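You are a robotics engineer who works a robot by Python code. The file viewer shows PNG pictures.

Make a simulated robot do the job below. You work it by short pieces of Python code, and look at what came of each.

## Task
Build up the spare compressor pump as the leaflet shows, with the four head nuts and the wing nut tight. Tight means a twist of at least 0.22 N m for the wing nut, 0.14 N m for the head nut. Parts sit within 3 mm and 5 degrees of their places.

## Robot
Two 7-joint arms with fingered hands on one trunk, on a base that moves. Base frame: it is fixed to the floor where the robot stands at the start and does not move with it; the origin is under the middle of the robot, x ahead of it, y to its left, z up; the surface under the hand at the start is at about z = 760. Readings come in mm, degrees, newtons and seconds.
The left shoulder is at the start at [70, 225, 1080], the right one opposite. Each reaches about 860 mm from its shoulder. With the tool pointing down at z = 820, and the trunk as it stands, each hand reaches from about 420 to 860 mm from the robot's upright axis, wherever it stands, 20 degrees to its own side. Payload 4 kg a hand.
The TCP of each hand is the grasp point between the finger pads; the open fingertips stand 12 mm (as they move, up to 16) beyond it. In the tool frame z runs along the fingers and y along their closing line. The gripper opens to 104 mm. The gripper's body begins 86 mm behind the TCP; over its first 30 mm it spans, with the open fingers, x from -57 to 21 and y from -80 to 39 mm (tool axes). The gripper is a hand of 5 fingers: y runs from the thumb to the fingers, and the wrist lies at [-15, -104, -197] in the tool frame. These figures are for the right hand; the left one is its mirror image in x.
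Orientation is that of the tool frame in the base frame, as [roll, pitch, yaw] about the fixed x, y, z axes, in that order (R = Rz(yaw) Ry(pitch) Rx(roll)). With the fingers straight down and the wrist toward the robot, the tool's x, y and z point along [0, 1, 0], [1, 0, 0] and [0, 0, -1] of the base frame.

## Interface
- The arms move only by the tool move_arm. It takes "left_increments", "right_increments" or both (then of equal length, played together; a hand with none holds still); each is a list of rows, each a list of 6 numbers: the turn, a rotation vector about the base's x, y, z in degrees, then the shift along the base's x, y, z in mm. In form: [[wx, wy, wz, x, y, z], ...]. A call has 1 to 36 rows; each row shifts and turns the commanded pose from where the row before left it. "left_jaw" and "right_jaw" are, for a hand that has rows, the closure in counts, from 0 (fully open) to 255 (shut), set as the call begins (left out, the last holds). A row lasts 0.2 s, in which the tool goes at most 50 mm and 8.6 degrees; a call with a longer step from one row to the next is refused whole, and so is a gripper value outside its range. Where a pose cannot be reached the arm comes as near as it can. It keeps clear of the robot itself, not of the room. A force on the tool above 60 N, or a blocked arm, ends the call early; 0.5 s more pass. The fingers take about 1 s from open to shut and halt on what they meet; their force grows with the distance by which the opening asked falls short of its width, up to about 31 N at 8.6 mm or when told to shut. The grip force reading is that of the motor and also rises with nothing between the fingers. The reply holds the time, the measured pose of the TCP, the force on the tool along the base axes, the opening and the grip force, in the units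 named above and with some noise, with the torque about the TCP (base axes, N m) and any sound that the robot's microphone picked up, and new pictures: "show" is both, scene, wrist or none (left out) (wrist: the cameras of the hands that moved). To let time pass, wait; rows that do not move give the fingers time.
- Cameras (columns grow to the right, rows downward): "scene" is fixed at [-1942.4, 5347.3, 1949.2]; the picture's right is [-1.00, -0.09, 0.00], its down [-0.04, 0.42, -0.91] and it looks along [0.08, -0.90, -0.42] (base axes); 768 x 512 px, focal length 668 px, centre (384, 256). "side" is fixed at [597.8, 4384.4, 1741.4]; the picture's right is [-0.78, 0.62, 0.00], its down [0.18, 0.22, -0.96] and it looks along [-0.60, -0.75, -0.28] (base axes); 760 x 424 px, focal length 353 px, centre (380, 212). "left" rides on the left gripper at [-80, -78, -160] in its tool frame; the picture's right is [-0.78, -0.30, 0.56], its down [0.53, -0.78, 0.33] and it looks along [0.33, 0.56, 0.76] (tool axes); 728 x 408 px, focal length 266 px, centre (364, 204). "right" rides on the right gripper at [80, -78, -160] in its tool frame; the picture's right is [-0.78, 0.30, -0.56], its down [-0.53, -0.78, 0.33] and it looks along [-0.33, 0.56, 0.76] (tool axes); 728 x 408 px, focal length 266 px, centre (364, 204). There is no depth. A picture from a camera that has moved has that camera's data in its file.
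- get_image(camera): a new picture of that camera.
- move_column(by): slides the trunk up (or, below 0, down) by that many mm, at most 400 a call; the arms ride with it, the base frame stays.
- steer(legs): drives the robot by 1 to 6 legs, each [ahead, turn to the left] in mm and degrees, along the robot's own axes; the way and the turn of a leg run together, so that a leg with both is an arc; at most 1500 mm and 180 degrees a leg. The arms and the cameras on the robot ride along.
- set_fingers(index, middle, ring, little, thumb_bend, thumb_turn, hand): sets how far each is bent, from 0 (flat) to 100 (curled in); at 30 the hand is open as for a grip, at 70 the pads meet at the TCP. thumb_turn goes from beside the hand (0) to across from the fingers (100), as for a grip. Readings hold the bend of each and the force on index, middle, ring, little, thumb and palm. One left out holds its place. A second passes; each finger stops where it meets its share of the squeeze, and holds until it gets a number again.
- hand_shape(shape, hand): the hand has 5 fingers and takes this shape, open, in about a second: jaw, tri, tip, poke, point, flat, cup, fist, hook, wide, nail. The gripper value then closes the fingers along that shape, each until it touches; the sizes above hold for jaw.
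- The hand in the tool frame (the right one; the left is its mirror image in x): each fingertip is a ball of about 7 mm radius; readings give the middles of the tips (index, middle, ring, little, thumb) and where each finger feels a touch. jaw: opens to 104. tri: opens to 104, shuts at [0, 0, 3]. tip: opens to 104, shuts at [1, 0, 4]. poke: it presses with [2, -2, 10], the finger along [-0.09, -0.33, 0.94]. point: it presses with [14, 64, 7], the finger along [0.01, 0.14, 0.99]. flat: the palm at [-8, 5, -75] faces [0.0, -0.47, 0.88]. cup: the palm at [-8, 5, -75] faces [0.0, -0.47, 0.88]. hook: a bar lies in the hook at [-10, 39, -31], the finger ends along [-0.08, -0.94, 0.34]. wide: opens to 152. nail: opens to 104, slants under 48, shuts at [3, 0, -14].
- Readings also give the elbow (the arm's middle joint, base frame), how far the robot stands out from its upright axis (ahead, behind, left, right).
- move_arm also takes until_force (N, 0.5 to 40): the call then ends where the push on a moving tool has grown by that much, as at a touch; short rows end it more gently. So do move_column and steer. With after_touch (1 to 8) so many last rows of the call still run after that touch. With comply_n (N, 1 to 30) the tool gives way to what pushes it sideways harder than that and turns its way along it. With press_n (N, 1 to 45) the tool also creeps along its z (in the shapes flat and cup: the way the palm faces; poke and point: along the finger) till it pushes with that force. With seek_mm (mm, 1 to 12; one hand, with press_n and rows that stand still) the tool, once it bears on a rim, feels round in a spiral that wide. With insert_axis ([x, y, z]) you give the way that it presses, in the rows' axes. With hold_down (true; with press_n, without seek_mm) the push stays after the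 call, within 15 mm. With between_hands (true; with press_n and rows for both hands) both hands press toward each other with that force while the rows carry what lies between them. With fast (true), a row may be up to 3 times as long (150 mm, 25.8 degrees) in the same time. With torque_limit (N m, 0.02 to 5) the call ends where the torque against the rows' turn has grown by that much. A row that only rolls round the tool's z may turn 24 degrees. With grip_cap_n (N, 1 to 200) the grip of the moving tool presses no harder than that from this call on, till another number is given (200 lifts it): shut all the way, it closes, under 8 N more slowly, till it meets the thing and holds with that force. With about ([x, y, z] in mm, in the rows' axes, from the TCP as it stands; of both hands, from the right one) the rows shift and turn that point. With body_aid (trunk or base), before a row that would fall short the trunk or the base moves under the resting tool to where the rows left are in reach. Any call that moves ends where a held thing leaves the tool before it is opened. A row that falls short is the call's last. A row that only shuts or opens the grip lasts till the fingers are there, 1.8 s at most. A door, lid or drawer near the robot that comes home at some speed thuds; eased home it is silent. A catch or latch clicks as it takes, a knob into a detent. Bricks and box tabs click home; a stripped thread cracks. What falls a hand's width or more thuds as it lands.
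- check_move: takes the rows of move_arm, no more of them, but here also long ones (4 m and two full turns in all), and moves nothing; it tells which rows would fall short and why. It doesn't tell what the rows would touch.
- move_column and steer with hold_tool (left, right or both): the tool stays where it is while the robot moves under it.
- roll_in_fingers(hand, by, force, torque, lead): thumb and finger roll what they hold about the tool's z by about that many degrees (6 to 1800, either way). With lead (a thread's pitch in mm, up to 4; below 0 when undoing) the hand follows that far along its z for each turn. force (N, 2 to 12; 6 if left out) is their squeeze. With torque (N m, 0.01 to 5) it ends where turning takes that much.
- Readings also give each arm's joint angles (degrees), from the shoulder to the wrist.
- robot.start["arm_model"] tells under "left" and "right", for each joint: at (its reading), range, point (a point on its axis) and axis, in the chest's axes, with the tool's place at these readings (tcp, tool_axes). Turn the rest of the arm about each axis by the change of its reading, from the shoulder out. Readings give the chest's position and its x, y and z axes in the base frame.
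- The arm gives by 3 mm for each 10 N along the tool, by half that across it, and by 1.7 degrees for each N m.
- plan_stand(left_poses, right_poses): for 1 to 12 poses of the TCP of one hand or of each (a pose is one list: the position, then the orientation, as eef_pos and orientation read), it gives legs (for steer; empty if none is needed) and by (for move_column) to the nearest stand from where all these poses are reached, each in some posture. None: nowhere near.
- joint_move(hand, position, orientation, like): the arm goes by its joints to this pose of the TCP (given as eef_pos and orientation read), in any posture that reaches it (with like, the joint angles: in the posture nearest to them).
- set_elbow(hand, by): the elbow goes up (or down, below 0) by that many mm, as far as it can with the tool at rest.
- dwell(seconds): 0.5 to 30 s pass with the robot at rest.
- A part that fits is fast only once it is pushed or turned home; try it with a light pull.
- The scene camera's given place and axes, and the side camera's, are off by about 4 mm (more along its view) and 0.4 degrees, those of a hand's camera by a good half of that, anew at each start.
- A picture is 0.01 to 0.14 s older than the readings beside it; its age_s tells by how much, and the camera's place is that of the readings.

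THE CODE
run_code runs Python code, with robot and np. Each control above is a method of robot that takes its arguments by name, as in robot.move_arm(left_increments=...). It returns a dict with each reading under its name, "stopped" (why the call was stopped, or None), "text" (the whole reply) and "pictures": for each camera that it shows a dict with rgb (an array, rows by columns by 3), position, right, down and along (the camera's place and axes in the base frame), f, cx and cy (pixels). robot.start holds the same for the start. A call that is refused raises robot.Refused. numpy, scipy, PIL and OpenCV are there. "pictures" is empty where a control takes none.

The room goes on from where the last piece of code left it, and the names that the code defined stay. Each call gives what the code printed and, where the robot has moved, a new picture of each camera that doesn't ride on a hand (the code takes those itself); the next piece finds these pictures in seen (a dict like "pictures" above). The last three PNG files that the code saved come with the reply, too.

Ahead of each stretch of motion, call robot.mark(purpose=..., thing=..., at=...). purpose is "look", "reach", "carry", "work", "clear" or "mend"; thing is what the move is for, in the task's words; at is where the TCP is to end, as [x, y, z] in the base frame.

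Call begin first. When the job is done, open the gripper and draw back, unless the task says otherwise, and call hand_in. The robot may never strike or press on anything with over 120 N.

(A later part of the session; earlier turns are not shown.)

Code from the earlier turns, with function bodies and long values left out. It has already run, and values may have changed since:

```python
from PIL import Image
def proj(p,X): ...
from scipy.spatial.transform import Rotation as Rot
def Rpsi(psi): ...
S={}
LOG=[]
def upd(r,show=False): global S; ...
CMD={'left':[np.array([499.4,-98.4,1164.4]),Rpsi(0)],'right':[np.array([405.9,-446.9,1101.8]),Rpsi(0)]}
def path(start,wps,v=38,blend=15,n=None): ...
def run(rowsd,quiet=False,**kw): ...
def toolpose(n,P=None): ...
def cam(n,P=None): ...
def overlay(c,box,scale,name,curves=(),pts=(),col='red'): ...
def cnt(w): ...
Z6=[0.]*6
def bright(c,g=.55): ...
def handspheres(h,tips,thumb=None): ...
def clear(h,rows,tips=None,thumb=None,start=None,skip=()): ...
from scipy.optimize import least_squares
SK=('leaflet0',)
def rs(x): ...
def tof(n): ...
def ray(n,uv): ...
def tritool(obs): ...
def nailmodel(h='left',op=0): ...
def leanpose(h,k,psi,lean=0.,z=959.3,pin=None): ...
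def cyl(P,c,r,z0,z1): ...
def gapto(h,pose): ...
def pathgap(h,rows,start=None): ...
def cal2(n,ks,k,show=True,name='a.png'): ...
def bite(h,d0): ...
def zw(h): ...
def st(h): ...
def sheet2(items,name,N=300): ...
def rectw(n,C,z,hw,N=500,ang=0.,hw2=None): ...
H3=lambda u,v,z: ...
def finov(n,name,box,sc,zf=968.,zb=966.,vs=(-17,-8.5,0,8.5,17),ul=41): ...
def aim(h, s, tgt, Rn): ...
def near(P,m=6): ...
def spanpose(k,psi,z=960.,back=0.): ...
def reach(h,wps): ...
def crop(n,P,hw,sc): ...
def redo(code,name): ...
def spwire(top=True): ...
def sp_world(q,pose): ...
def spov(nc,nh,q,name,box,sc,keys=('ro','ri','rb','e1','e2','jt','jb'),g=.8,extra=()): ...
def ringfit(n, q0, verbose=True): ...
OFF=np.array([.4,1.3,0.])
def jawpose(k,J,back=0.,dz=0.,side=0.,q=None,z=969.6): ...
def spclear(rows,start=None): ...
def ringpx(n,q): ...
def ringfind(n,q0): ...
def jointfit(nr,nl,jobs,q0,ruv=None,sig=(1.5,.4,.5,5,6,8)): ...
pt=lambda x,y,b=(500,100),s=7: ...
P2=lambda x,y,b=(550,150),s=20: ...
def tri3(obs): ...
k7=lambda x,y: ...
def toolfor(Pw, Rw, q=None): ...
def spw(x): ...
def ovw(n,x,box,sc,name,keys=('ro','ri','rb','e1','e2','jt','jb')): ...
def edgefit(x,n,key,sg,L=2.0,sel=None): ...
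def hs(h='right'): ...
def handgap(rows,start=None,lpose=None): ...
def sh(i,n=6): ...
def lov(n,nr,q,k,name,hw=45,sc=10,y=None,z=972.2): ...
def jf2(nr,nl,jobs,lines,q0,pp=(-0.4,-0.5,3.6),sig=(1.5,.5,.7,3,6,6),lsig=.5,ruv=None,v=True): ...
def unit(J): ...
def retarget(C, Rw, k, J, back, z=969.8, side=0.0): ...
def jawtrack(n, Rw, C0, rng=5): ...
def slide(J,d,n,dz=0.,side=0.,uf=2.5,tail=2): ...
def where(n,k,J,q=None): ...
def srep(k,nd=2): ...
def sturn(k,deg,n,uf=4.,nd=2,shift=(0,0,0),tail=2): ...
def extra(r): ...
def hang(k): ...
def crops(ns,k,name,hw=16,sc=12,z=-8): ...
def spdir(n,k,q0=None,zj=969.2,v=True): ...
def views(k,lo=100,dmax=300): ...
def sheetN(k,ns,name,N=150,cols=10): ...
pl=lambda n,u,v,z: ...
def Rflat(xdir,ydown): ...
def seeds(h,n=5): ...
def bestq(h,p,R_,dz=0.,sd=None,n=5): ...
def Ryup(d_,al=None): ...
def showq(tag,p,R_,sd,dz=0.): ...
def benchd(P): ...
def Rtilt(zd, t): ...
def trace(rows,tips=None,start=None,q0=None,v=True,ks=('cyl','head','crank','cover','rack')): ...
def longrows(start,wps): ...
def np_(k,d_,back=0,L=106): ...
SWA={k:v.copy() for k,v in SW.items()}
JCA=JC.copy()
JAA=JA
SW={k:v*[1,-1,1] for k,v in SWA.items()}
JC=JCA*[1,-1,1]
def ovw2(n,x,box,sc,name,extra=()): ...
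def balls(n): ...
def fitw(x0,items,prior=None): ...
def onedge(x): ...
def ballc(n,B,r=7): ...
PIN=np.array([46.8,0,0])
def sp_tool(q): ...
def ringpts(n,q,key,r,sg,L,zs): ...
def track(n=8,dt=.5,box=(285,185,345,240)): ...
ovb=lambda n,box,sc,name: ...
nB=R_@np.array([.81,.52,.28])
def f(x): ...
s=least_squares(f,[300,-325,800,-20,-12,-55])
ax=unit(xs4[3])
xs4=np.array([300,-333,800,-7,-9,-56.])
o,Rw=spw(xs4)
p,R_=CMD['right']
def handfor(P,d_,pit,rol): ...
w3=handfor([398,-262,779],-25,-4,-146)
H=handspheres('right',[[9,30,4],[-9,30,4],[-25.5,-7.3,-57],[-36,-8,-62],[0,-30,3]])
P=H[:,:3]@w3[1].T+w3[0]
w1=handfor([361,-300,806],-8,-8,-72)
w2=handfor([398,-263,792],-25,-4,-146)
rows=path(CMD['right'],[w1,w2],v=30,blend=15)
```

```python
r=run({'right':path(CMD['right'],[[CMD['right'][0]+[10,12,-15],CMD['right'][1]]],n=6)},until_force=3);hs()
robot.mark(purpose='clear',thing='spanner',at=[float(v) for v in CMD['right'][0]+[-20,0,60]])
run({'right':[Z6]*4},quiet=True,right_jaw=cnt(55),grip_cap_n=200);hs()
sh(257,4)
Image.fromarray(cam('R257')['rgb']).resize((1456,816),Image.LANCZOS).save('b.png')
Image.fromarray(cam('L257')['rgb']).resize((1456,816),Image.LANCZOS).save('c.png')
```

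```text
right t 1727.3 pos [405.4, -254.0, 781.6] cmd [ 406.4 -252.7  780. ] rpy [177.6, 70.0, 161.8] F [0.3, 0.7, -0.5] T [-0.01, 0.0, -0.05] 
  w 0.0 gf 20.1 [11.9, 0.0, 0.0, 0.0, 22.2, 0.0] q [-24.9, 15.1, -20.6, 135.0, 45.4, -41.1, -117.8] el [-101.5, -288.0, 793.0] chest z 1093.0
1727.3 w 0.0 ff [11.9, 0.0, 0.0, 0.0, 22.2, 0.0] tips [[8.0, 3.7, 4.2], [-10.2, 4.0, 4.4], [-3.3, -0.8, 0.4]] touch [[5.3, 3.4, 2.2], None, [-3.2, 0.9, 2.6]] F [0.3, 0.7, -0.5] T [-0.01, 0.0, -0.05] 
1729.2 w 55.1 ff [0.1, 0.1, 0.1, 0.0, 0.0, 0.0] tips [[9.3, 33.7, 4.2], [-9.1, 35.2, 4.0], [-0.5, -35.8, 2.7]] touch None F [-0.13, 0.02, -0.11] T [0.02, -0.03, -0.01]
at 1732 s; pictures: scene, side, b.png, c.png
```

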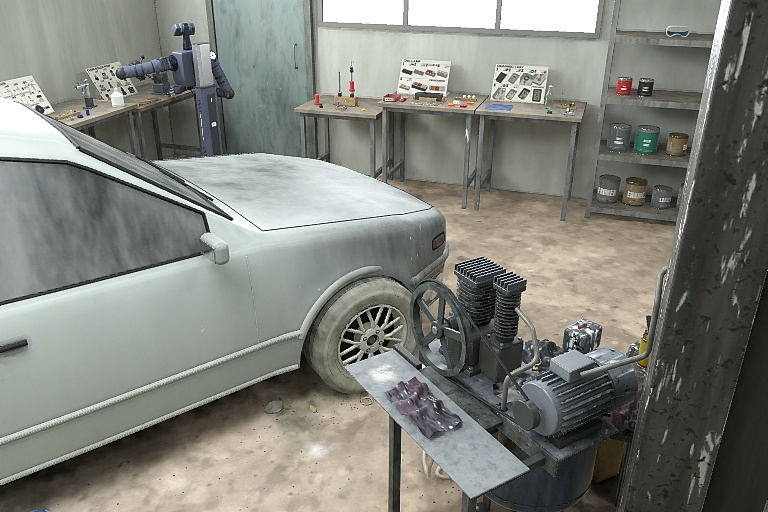

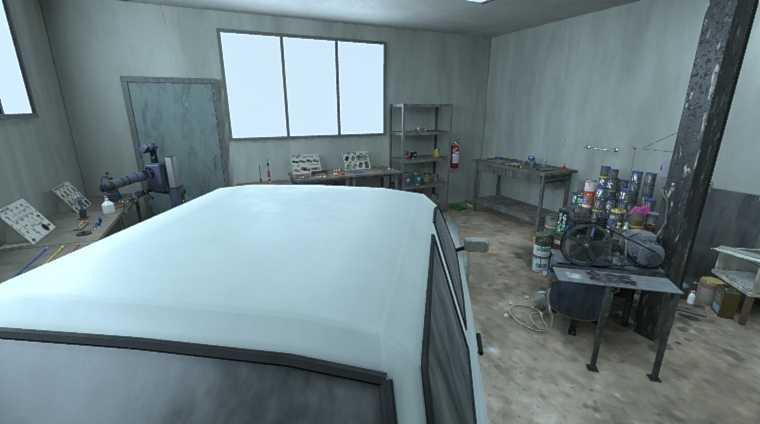

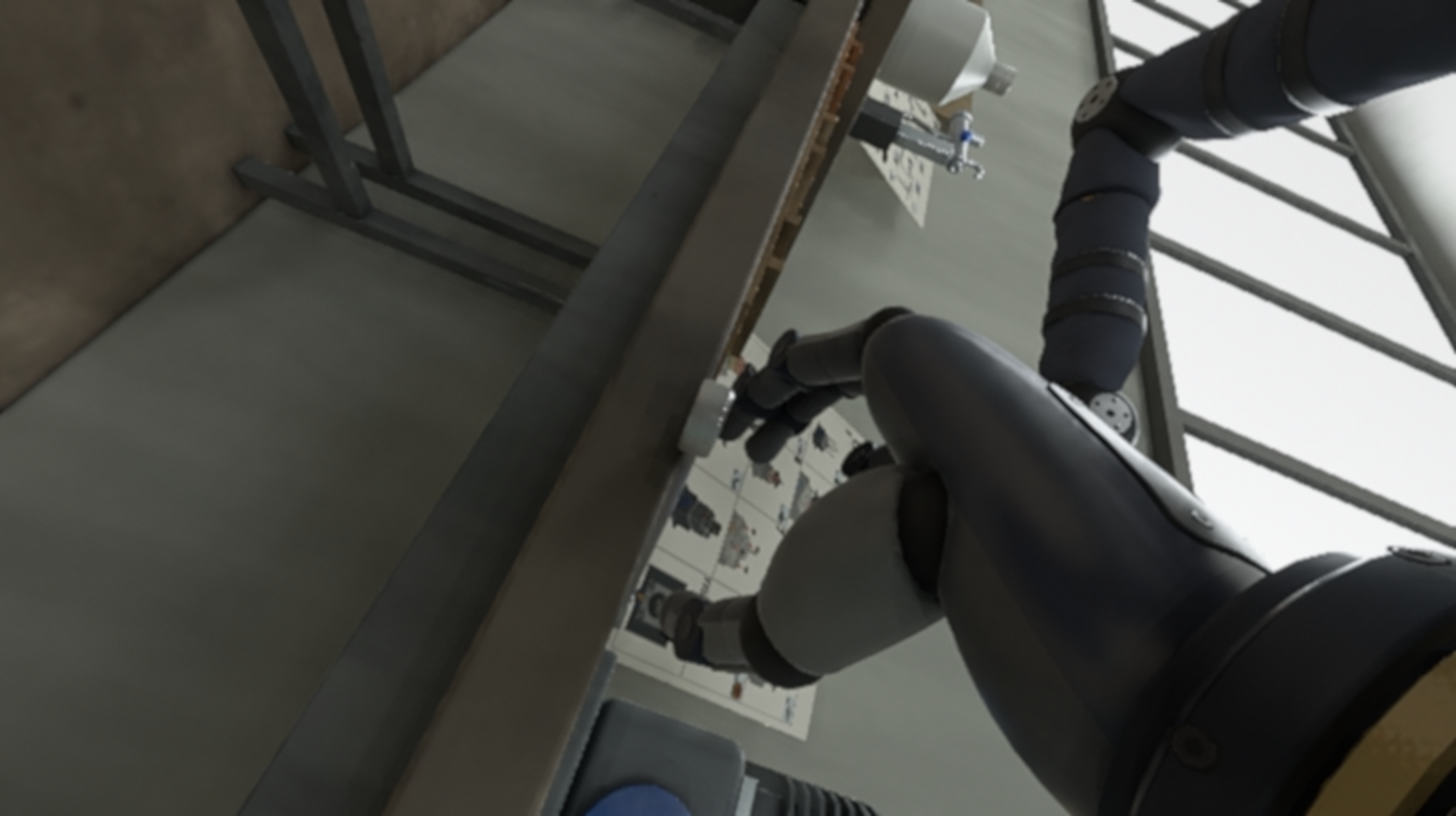

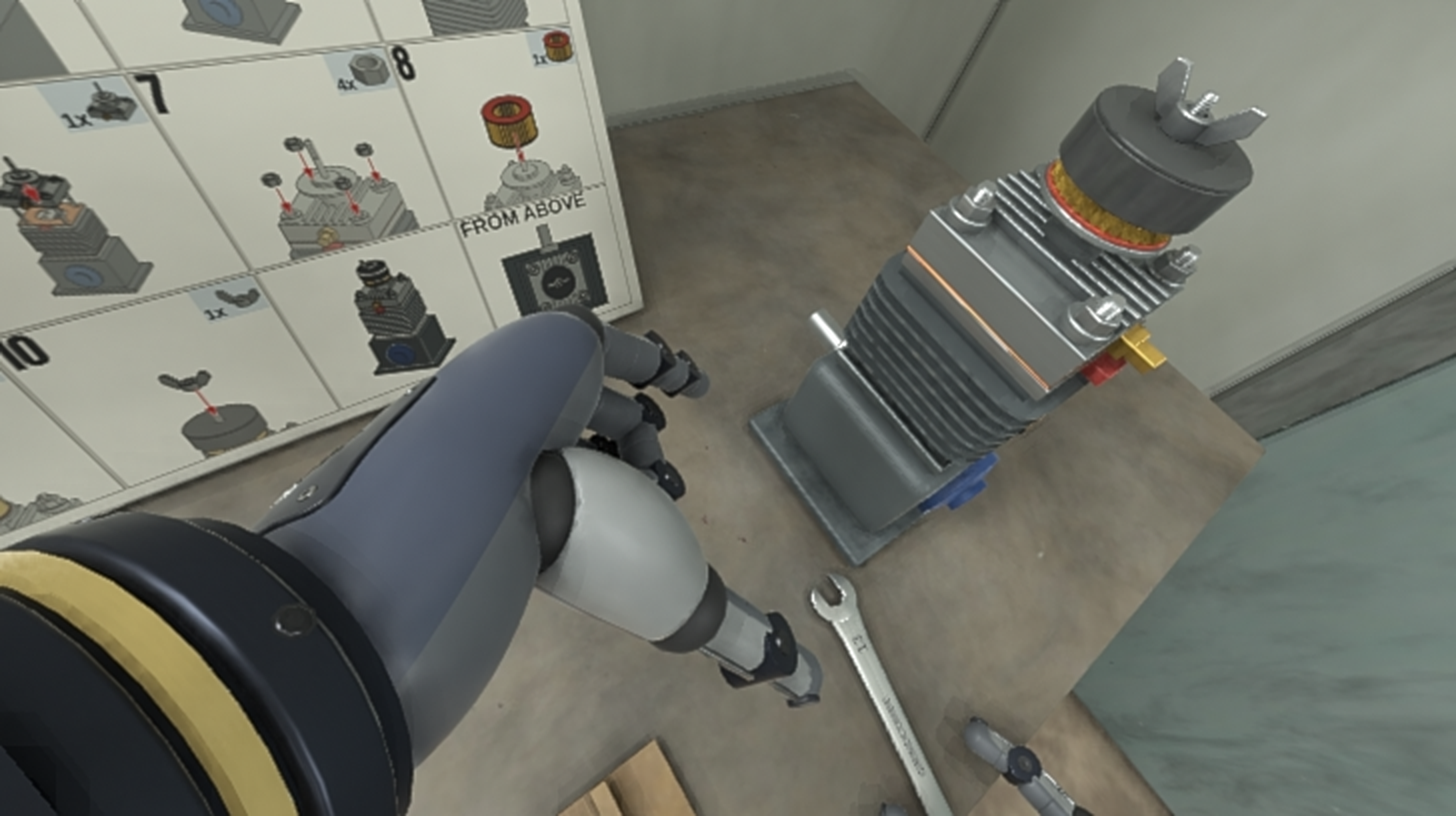

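```python
SW={k:v.copy() for k,v in SWA.items()};JC=JCA.copy();JA=JAA
R0S=np.diag([-1.,1,-1])
def sp_tool(q):
    Rq=Rot.from_euler('xyz',q[3:],degrees=True).as_matrix()@R0S;return np.array(q[:3])-Rq@PIN,Rq
jw=pl('L257',832,598,767);hd=pl('L257',935,810,766.5);d2=np.degrees(np.arctan2(*(jw-hd)[1::-1]));print(jw,hd,d2)
xs5=np.r_[jw[:2]-unit(d2)[:2]*150,764.5,d2,-.3,0];ovw2('L257',xs5,(395,275,495,408),7,'a.png')
for l in LOG:
    if 1362<l['time']<1432: print(l['time'],l['right_shape'],l['right_eef_pos'],l['right_orientation'],l['right_grip_width'],l['right_finger forces'][0],l['right_finger forces'][4],l['right_contact_force'][2],l['right_fingertips'][0],l['right_fingertips'][4])
```

```text
[ 502.9 -296.7  767. ] [ 395.3 -247.6  766.5] -24.532292006638436
1362.9 tri [374.4, -499.3, 788.9] [179.9, 0.0, 71.9] 1.2 0.0 0.0 0.4 [7.9, 3.3, 4.3] [0.4, -3.0, 0.8]
1368.0 tri [374.5, -499.2, 788.9] [179.8, 0.0, 71.9] 0.9 0.0 0.1 -0.2 [7.5, 4.8, 3.0] [0.4, -3.0, 0.8]
1369.4 nail [374.5, -499.2, 788.9] [179.8, 0.0, 71.9] 95.2 0.0 0.0 0.1 [1.1, 55.4, 4.7] [-0.4, -54.6, 2.8]
1375.9 nail [366.2, -500.2, 752.8] [179.8, 0.0, 79.9] 25.2 1.6 0.1 1.5 [1.5, 19.9, -14.4] [2.1, -20.0, -15.6]
1378.6 nail [366.1, -500.2, 752.8] [179.8, 0.0, 79.9] 8.8 5.5 4.8 3.5 [4.0, 9.6, -14.3] [2.1, -12.6, -15.0]
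1379.9 nail [366.2, -498.5, 773.7] [179.9, 0.0, 79.9] 7.7 3.9 6.0 -0.8 [4.0, 9.6, -14.3] [3.0, -14.1, -14.5]
1385.1 nail [366.3, -498.5, 773.7] [179.8, 0.0, 79.9] 7.3 3.6 5.6 -1.3 [3.6, 9.7, -13.7] [1.9, -13.8, -14.5]
1395.4 nail [441.3, -322.7, 965.9] [-172.0, -2.4, 145.8] 7.3 3.9 5.3 -1.3 [3.6, 9.7, -13.7] [2.1, -12.0, -14.5]
1409.2 nail [441.6, -323.0, 965.6] [-172.0, -2.3, 146.2] 6.6 3.9 3.3 -1.1 [3.6, 9.7, -13.7] [2.1, -12.0, -14.5]
1414.1 nail [391.6, -493.9, 782.2] [-175.8, -5.1, 75.0] 7.3 5.0 4.2 -0.5 [4.5, 9.5, -14.2] [3.5, -13.2, -14.8]
1420.8 nail [416.0, -530.9, 768.5] [-176.2, -3.8, 118.6] 6.5 4.9 3.9 -0.7 [4.1, 8.8, -14.2] [2.0, -13.1, -14.1]
1422.6 nail [416.2, -531.4, 763.1] [-176.1, -3.8, 118.4] 6.6 7.0 4.9 -0.8 [4.1, 8.8, -14.2] [1.6, -13.2, -14.0]
1426.7 nail [416.1, -531.5, 763.1] [-176.1, -3.8, 118.4] 6.6 6.8 4.7 0.1 [4.1, 8.8, -14.2] [1.6, -13.2, -14.0]
1429.4 nail [413.1, -527.8, 797.3] [-179.4, 0.1, 121.9] 27.0 0.0 0.0 0.2 [2.2, 21.3, -14.0] [1.8, -21.9, -15.1]
1430.6 tri [413.0, -527.7, 797.1] [-179.4, 0.0, 121.9] 98.9 0.0 0.0 0.3 [8.8, 58.2, 2.8] [1.0, -59.7, 1.9]
at 1732 s; pictures: a.png
```

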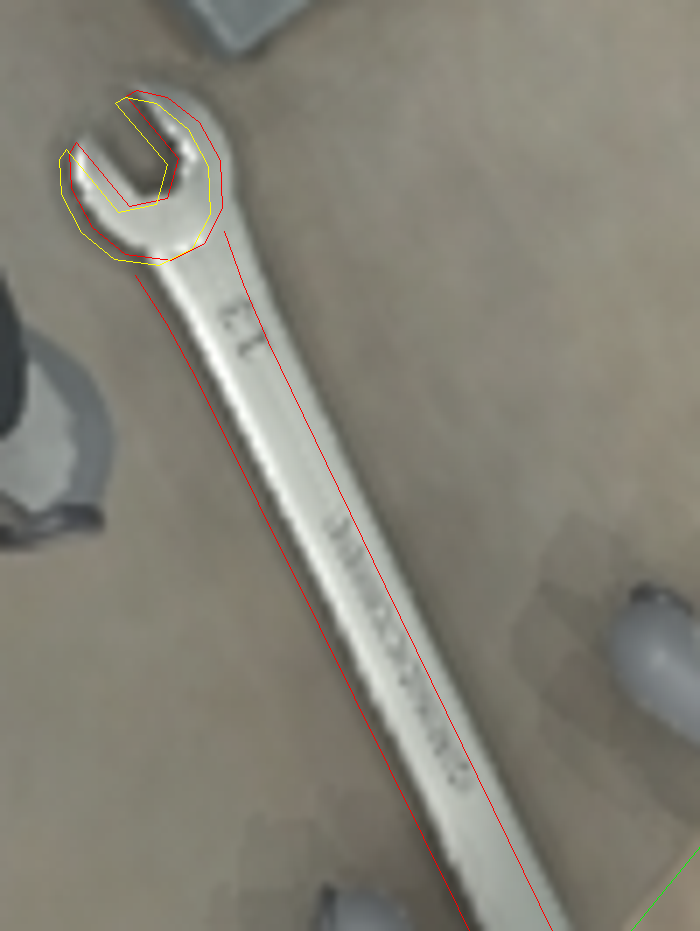

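```python
xs5[:2]+=-unit(d2+90)[:2]*2.2+unit(d2)[:2]*.5;ovw2('L257',xs5,(395,275,495,408),7,'a.png')
Pc=xs5[:3]+unit(d2)*79+OFF;Rn=Rpsi(d2+90);over=[np.r_[Pc[:2]-(Rn@[3,-2,0])[:2],785],Rn];print(over[0])
mid_=[np.array([420,-256,806.]),Rot.from_rotvec(Rot.from_matrix(Rn@CMD['right'][1].T).as_rotvec()*.4).as_matrix()@CMD['right'][1]]
rows=path(CMD['right'],[mid_,over],v=36,blend=15);print(len(rows),robot.check_move(right_increments=rows)['text'][:400]);_=trace(rows);handgap(rows+[[0,0,0,0,0,-32]])
clear('right',[[0,0,0,0,0,-32]],start=over,skip=SK)
```

```text
[ 441.8 -267.6  785. ]
13 every row is in reach
right fingertips at the last pose, as now bent (base frame): [[447.0, -234.0, 782.0], [464.0, -240.0, 782.0], [461.0, -285.0, 841.0], [471.0, -291.0, 848.0], [426.0, -301.0, 783.0]]
0 [ 407. -253.  782.] 3 64 0 8 [ -22.   19.  -24.  136.   40.  -41. -109.]
1 [ 410. -254.  787.] 8 64 0 7 [-18.  19. -25. 137.  36. -47. -98.]
2 [ 413. -254.  792.] 14 63 0 5 [-13.  19. -26. 139.  33. -56. -88.]
3 [ 416. -255.  798.] 20 64 0 5 [ -6.  19. -28. 139.  33. -65. -78.]
4 [ 419. -256.  803.] 26 65 0 5 [  1.  20. -30. 139.  35. -72. -68.]
5 [ 422. -257.  804.] 27 65 0 7 [  9.  23. -33. 137.  38. -76. -59.]
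6 [ 425. -259.  801.] 24 65 0 10 [ 16.  26. -37. 134.  43. -77. -51.]
7 [ 428. -260.  798.] 22 64 0 14 [ 23.  28. -41. 130.  49. -77. -44.]
8 [ 432. -262.  795.] 19 64 0 18 [ 30.  30. -45. 126.  56. -77. -39.]
9 [ 435. -264.  792.] 17 64 0 22 [ 37.  32. -50. 122.  63. -76. -35.]
10 [ 438. -266.  789.] 14 49 0 27 [ 42.  32. -54. 117.  70. -75. -32.]
11 [ 441. -267.  786.] 11 35 0 31 [ 47.  33. -58. 113.  75. -73. -31.]
12 [ 442. -268.  785.] 10 29 0 33 [ 50.  33. -62. 111.  79. -72. -31.]
hands (41, 12, [-0.0, -59.0, 2.0], [-36.0, 45.0, -102.0])
right {'studs': (46, 0, [-15, -104, -197]), 'crank': (29, 0, [-15, -50, -130]), 'table': (-22, 0, [0, -36, 3]), 'cyl': (29, 0, [-15, -50, -130]), 'head': (37, 0, [-15, -104, -197]), 'filter': (55, 0, [-15, -104, -197]), 'rack': (53, 0, [9, 52, -36]), 'disc': (54, 0, [-15, -104, -197]), 'cover': (55, 0, [-15, -104, -197])}
at 1734 s; pictures: scene, side, a.png
```

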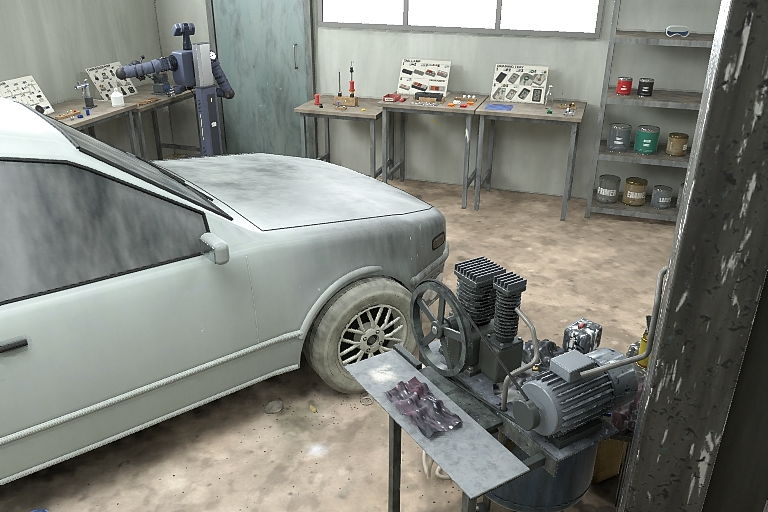

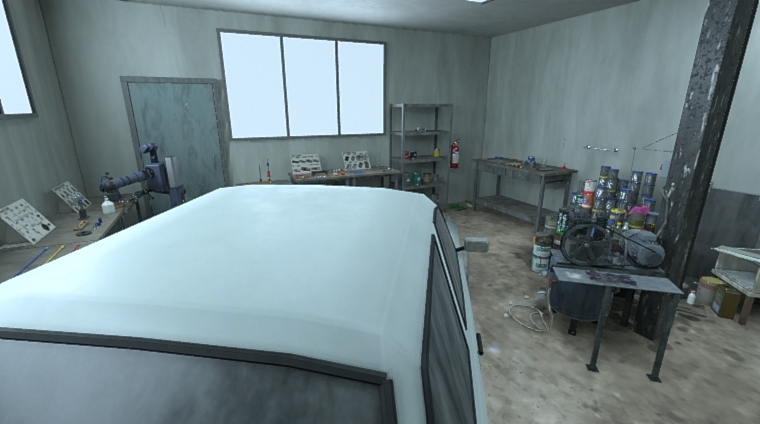

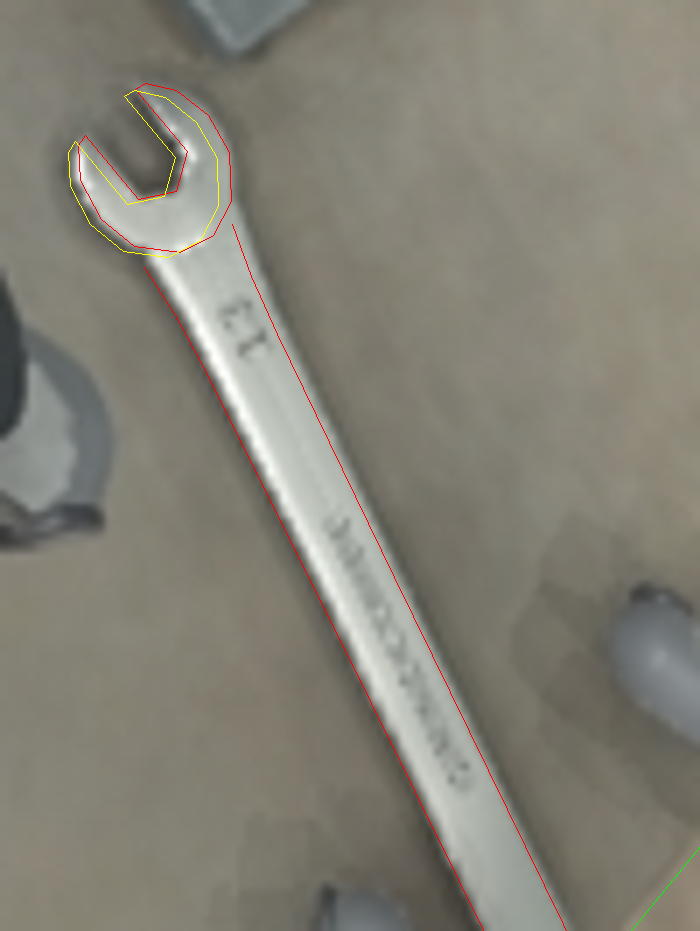

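```python
over[0][2]=790
rows=path(CMD['right'],[mid_,over],v=36,blend=15)
robot.mark(purpose='reach',thing='spanner',at=[float(over[0][0]),float(over[0][1]),753.])
run({'right':rows})
upd(robot.hand_shape(shape='nail',hand='right'))
sh(258,6)
ovw2('R258',xs5,(215,160,415,310),6,'b.png')
```

```text
right t 1738.0 pos [439.8, -268.8, 791.4] cmd [ 441.8 -267.6  790. ] rpy [180.0, -0.2, 155.4] F [0.5, 0.2, 0.2] T [0.01, 0.05, -0.01] 
  w 55.2 gf 0.1 [0.0, 0.0, 0.0, 0.0, 0.0, 0.1] q [29.1, 13.5, -30.9, 111.2, 60.9, -100.5, -39.9] el [159.5, -416.2, 816.4] chest z 1092.7
at 1744 s; pictures: scene, side, b.png
```

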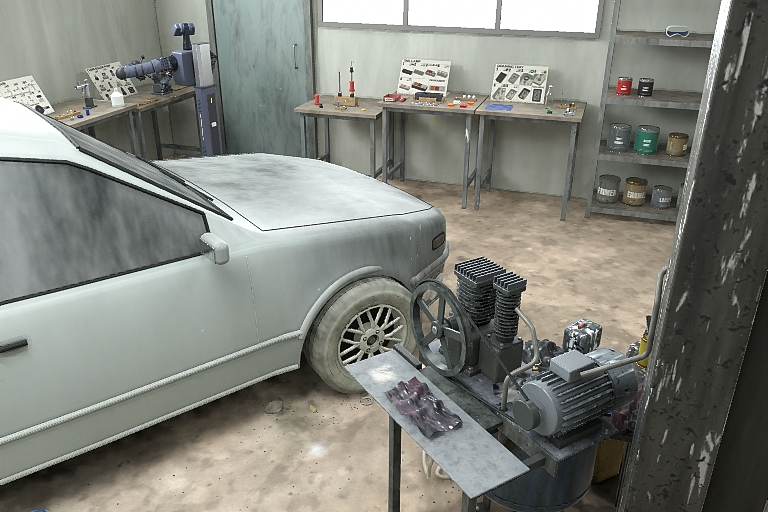

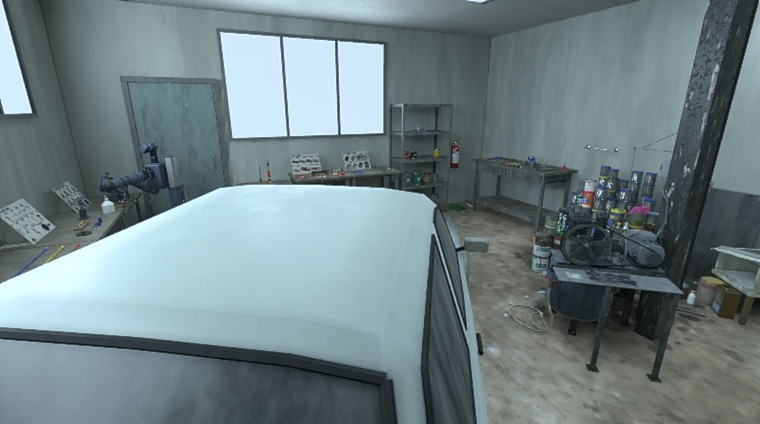

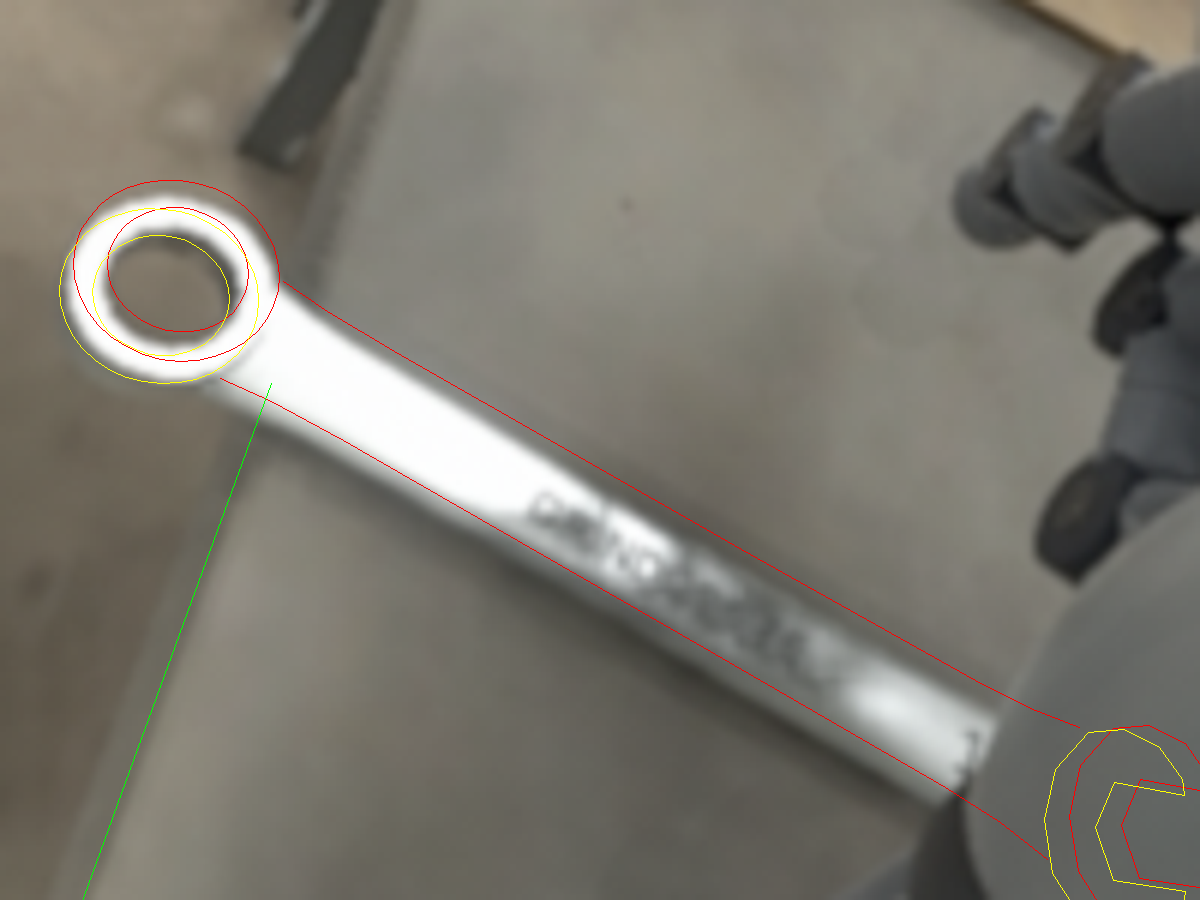

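```python
xs5[:2]+=-unit(d2+90)[:2]*1.5;xs5[2]=763.3;xs5[4]=.2
Pc=xs5[:3]+unit(d2)*79;cofs=CMD['right'][0]-toolpose('R258')[0];print(cofs)
tg=[np.r_[Pc[:2]-(Rn@[3,-1.2,0])[:2]+cofs[:2]*.8,756],Rn]
rows=path(CMD['right'],[[np.r_[tg[0][:2],781],Rn]],n=4)+[[0,0,0,0,0,z] for z in (-5,-7,-6,-4,-3)]
run({'right':rows},right_jaw=cnt(25),grip_cap_n=200,quiet=True);hs()
run({'right':[Z6]*5},press_n=3);hs()
sh(259,4);B=np.array([S['right_fingertips'][i] for i in (0,4)])@toolpose('R259')[1].T+toolpose('R259')[0]
print('s,v',np.round([[(b-xs5[:3])@unit(d2),(b-xs5[:3])@unit(d2+90)] for b in B],1))
ovw2('R259',xs5,(215,140,415,300),6,'b.png')
```

```text
[ 1.2  1.8 -0.9]
1747.9 w 23.4 ff [0.0, 0.1, 0.0, 0.0, 0.0, 0.0] tips [[2.1, 17.5, -15.6], [-9.0, -4.1, -48.4], [2.6, -19.2, -16.4]] touch None F [-0.1, 0.0, 0.0] T [-0.02, -0.05, 0.02] 
right t 1749.4 pos [440.9, -270.5, 753.7] cmd [ 440.9 -270.5  753.7] rpy [179.9, -0.1, 155.4] F [-0.2, 0.2, 4.6] T [-0.01, 0.02, 0.01] 
  w 25.3 gf 0.0 [2.3, 0.0, 0.1, 0.0, 1.9, 0.0] q [25.6, 14.8, -32.3, 108.4, 59.0, -95.6, -44.5] el [139.2, -415.7, 807.4] chest z 1092.8
1749.4 w 25.3 ff [2.3, 0.0, 0.1, 0.0, 1.9, 0.0] tips [[2.6, 18.4, -14.2], [-8.6, -3.6, -47.2], [2.0, -21.2, -15.0]] touch [[5.8, 14.3, -6.3], None, [0.5, -19.7, -7.1]] F [0.07, 0.09, 0.65] T [-0.01, 0.02, 0.01] 
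s,v [[ 79.7  19.7]
 [ 80.3 -19.9]]
at 1753 s; pictures: scene, side, b.png
```

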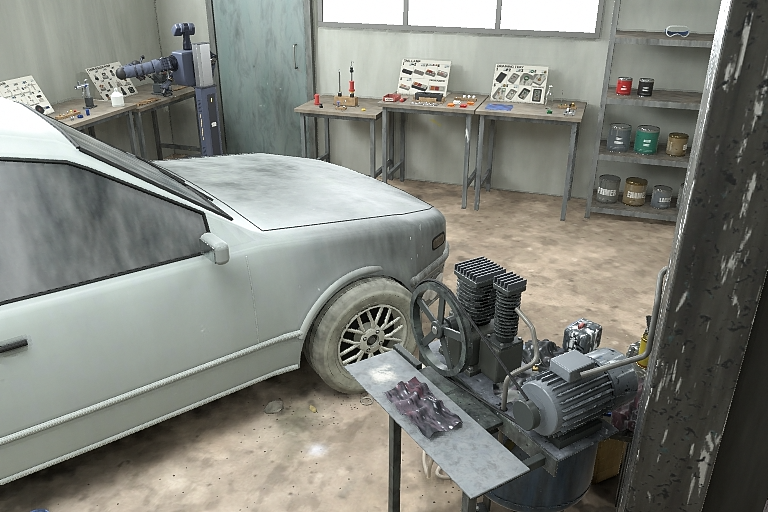

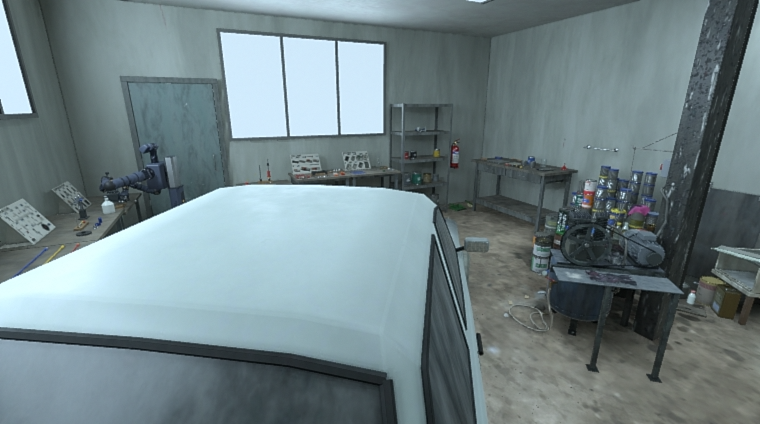

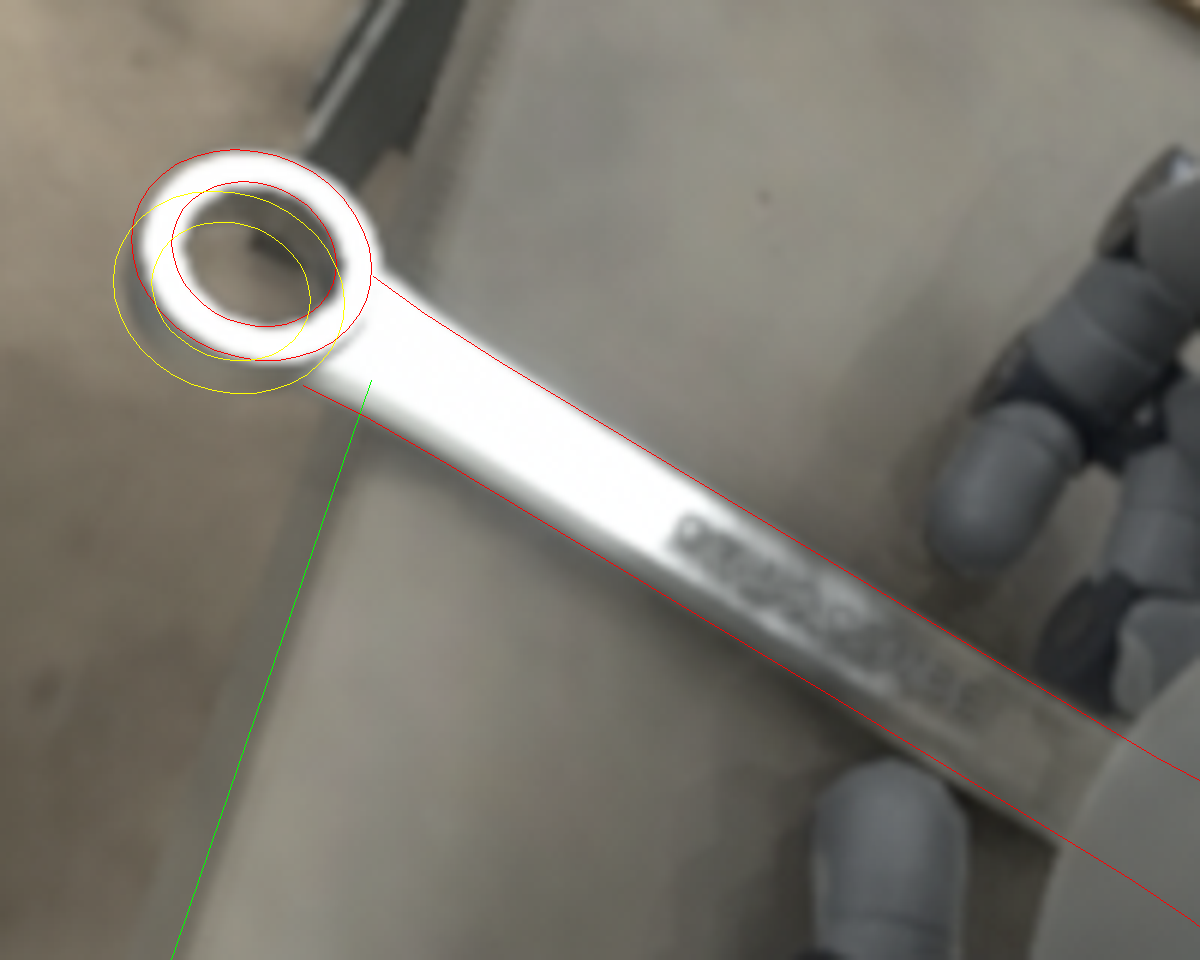

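```python
run({'right':[Z6]*7},right_jaw=255,grip_cap_n=5,press_n=3,quiet=True);hs()
for i in range(3):
    if min(S['right_finger forces'][0],S['right_finger forces'][4])>3: break
    run({'right':[Z6]*3},press_n=3,quiet=True);hs()
robot.mark(purpose='carry',thing='spanner',at=[416.,-531.,763.])
run({'right':[[0,0,0,0,0,z] for z in (4,7,7,3)]});hs()
sh(260,4);PIN=np.array([79.,0,0]);Q=np.array([3.,-1.8,-8.5,0,0,0]);
ruv,sc=ringfind('R260',Q);o,Rw=sp_world(Q,toolpose('R260'));print(ruv-proj(cam('R260'),o+Rw@[0,0,4.5]),sc)
spov('R260','R260',Q,'b.png',(215,140,415,300),6);spov('L260','R260',Q,'a.png',(395,260,515,408),6)
```

```text
1757.1 w 8.8 ff [5.6, 0.0, 0.0, 0.0, 5.9, 0.0] tips [[4.0, 11.2, -14.1], [-8.5, -3.6, -57.0], [3.3, -13.7, -14.7]] touch [[2.1, 6.1, -9.8], None, [2.6, -8.5, -10.4]] F [0.75, 0.02, 2.75] T [-0.02, 0.01, 0.05] 
right t 1758.5 pos [440.6, -271.2, 774.3] cmd [ 440.3 -268.7  774.3] rpy [180.0, -0.1, 155.5] F [0.0, 0.0, -1.7] T [0.01, 0.03, 0.02] 
  w 8.5 gf 5.3 [3.8, 0.0, 0.0, 0.0, 4.5, 0.0] q [27.6, 14.5, -31.8, 110.0, 60.2, -98.0, -42.0] el [149.5, -422.2, 813.9] chest z 1092.7
1758.5 w 8.5 ff [3.8, 0.0, 0.0, 0.0, 4.5, 0.0] tips [[3.9, 10.5, -14.1], [-8.5, -3.6, -57.0], [3.3, -13.7, -14.7]] touch [[-0.4, 5.8, -8.2], None, [2.3, -8.1, -8.4]] F [0.0, 0.0, -1.7] T [0.01, 0.03, 0.02] 
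[0.2 0.2] 118.39688049879237
at 1762 s; pictures: scene, side, b.png, a.png
```

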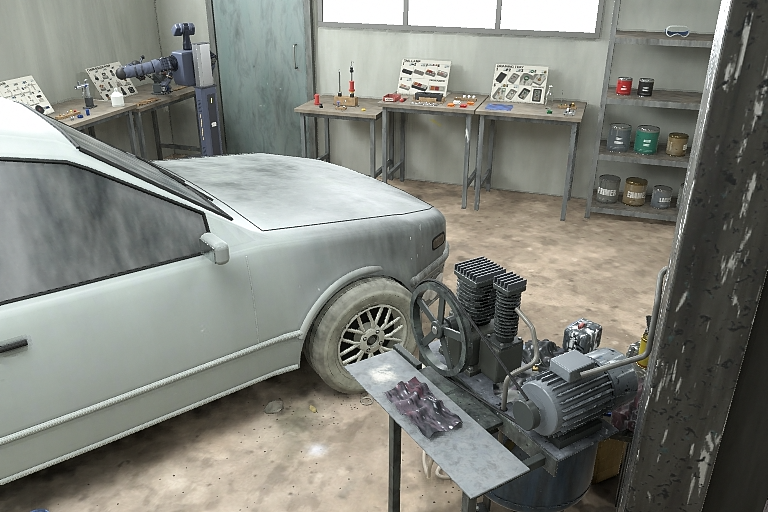

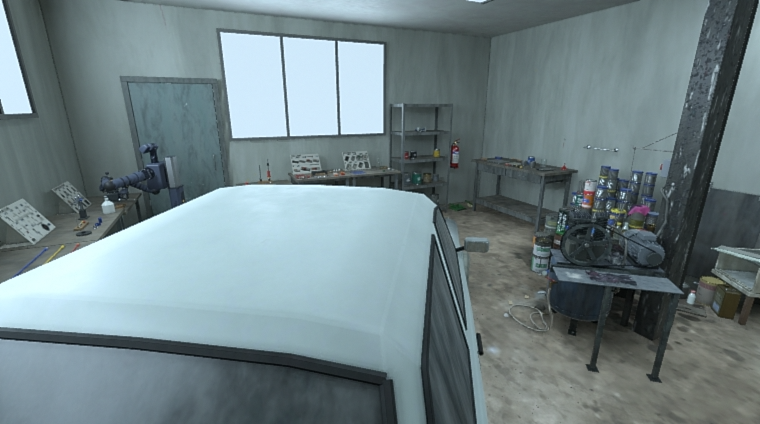

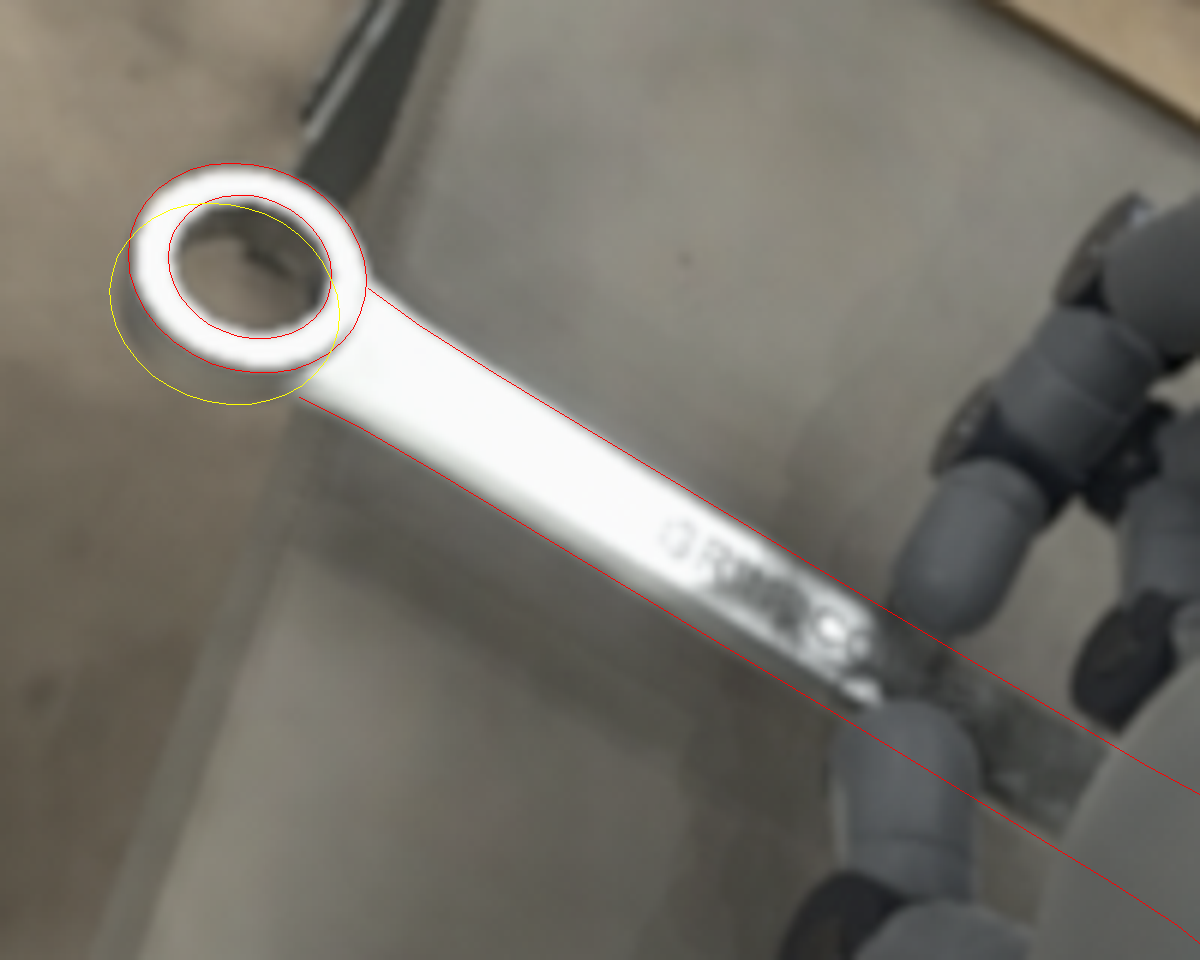

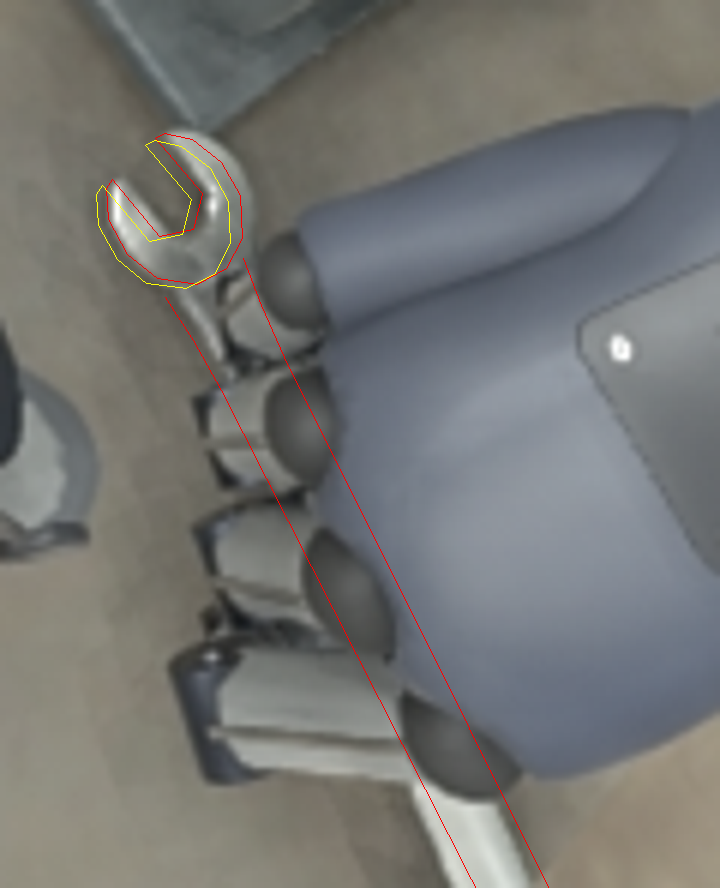

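```python
Q=np.array([2.8,-1.9,-8.5,0,-.6,0.3])
def sppose(P,d_,pit=0.): return toolfor(np.array(P)+OFF,spw([0,0,0,d_,pit,0])[1])
Pprop=np.array([368.2,-463.1,766.4])+spw([0,0,0,-56.2,3.1,0])[1]@[77,0,0]
wps=[sppose([418,-290,790],-62),sppose([398,-370,790],-80),sppose([388,-470,790],-70),sppose(Pprop+[0,0,11],-56.2,3)]
rows=path(CMD['right'],wps,v=22,blend=30);print(len(rows),robot.check_move(right_increments=rows)['text'][:300]);clear('right',rows,skip=SK);spclear(rows)
```

```text
24 every row is in reach
right fingertips at the last pose, as now bent (base frame): [[421.0, -519.0, 786.0], [417.0, -536.0, 829.0], [424.0, -550.0, 837.0], [429.0, -560.0, 842.0], [402.0, -534.0, 787.0]]
right {'studs': (40, 16, [-36, 45, -109]), 'crank': (27, 20, [4, 45, -54]), 'table': (15, 23, [3, -14, -15]), 'cyl': (23, 17, [-36, 45, -109]), 'head': (39, 0, [-15, -104, -197]), 'filter': (57, 0, [-15, -104, -197]), 'disc': (56, 0, [-15, -104, -197]), 'cover': (56, 0, [-15, -104, -197])}
spanner {'studs': (43, 5), 'crank': (11, 3), 'table': (11, 23)}
at 1764 s; pictures: scene, side
```

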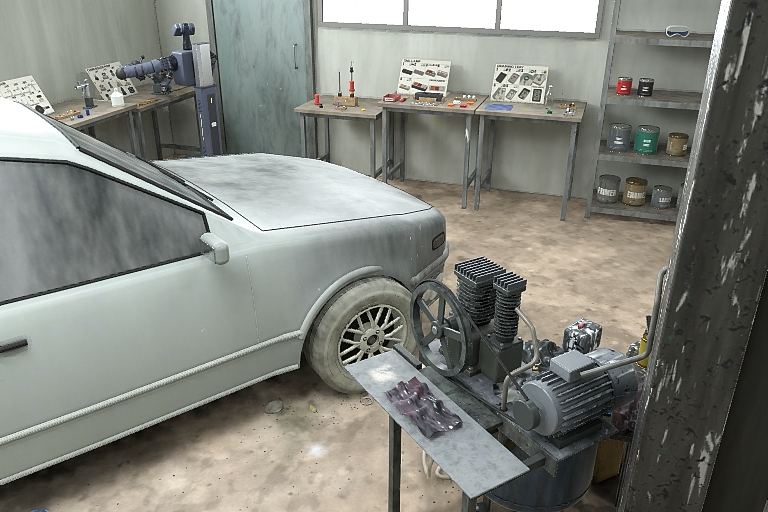

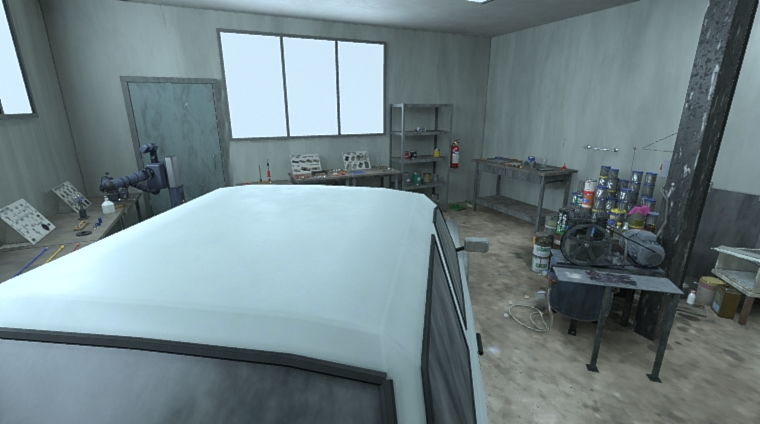

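```python
wps=[sppose([418,-272,789],-45),sppose([402,-330,790],-76),sppose([385,-470,790],-72),sppose(Pprop+[0,0,11],-56.2,3)]
rows=path(CMD['right'],wps,v=22,blend=30);clear('right',rows,skip=SK);spclear(rows)
run({'right':rows});hs()
sh(261,4)
ruv,sc=ringfind('R261',Q);o,Rw=sp_world(Q,toolpose('R261'));print(ruv-proj(cam('R261'),o+Rw@[0,0,4.5]),sc)
strip=np.array([np.r_[np.array([460.5,-517])+unit(-103.4)[:2]*t,771] for t in (0,60,120)])
spov('R261','R261',Q,'b.png',(215,140,480,408),4,extra=[(strip,'lime')]);spov('L261','R261',Q,'a.png',(480,170,600,310),7,extra=[(strip,'lime')])
```

```text
right {'studs': (41, 16, [-36, 45, -109]), 'crank': (28, 20, [4, 45, -54]), 'table': (15, 23, [3, -14, -15]), 'cyl': (24, 17, [-36, 45, -109]), 'head': (40, 0, [-15, -104, -197]), 'filter': (57, 0, [-15, -104, -197]), 'disc': (56, 0, [-15, -104, -197]), 'cover': (56, 0, [-15, -104, -197])}
spanner {'crank': (17, 2), 'table': (11, 23)}
right t 1770.8 pos [413.5, -530.1, 772.3] cmd [ 414.7 -527.2  773.2] rpy [179.9, 2.4, 124.0] F [0.8, 0.7, -0.4] T [-0.03, -0.04, -0.01] 
  w 8.5 gf 5.1 [3.7, 0.0, 0.1, 0.1, 4.9, 0.0] q [23.4, 32.8, -6.7, 99.0, 64.4, -90.5, -46.3] el [66.8, -492.9, 846.1] chest z 1092.8
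1770.8 w 8.5 ff [3.7, 0.0, 0.1, 0.1, 4.9, 0.0] tips [[3.9, 10.5, -14.1], [-8.5, -3.6, -57.0], [3.3, -13.7, -14.7]] touch [[-0.3, 4.7, -8.0], None, [2.3, -7.9, -9.0]] F [0.8, 0.7, -0.4] T [-0.03, -0.04, -0.01] 
[0.  0.2] 119.15542186792453
at 1774 s; pictures: scene, side, b.png, a.png
```

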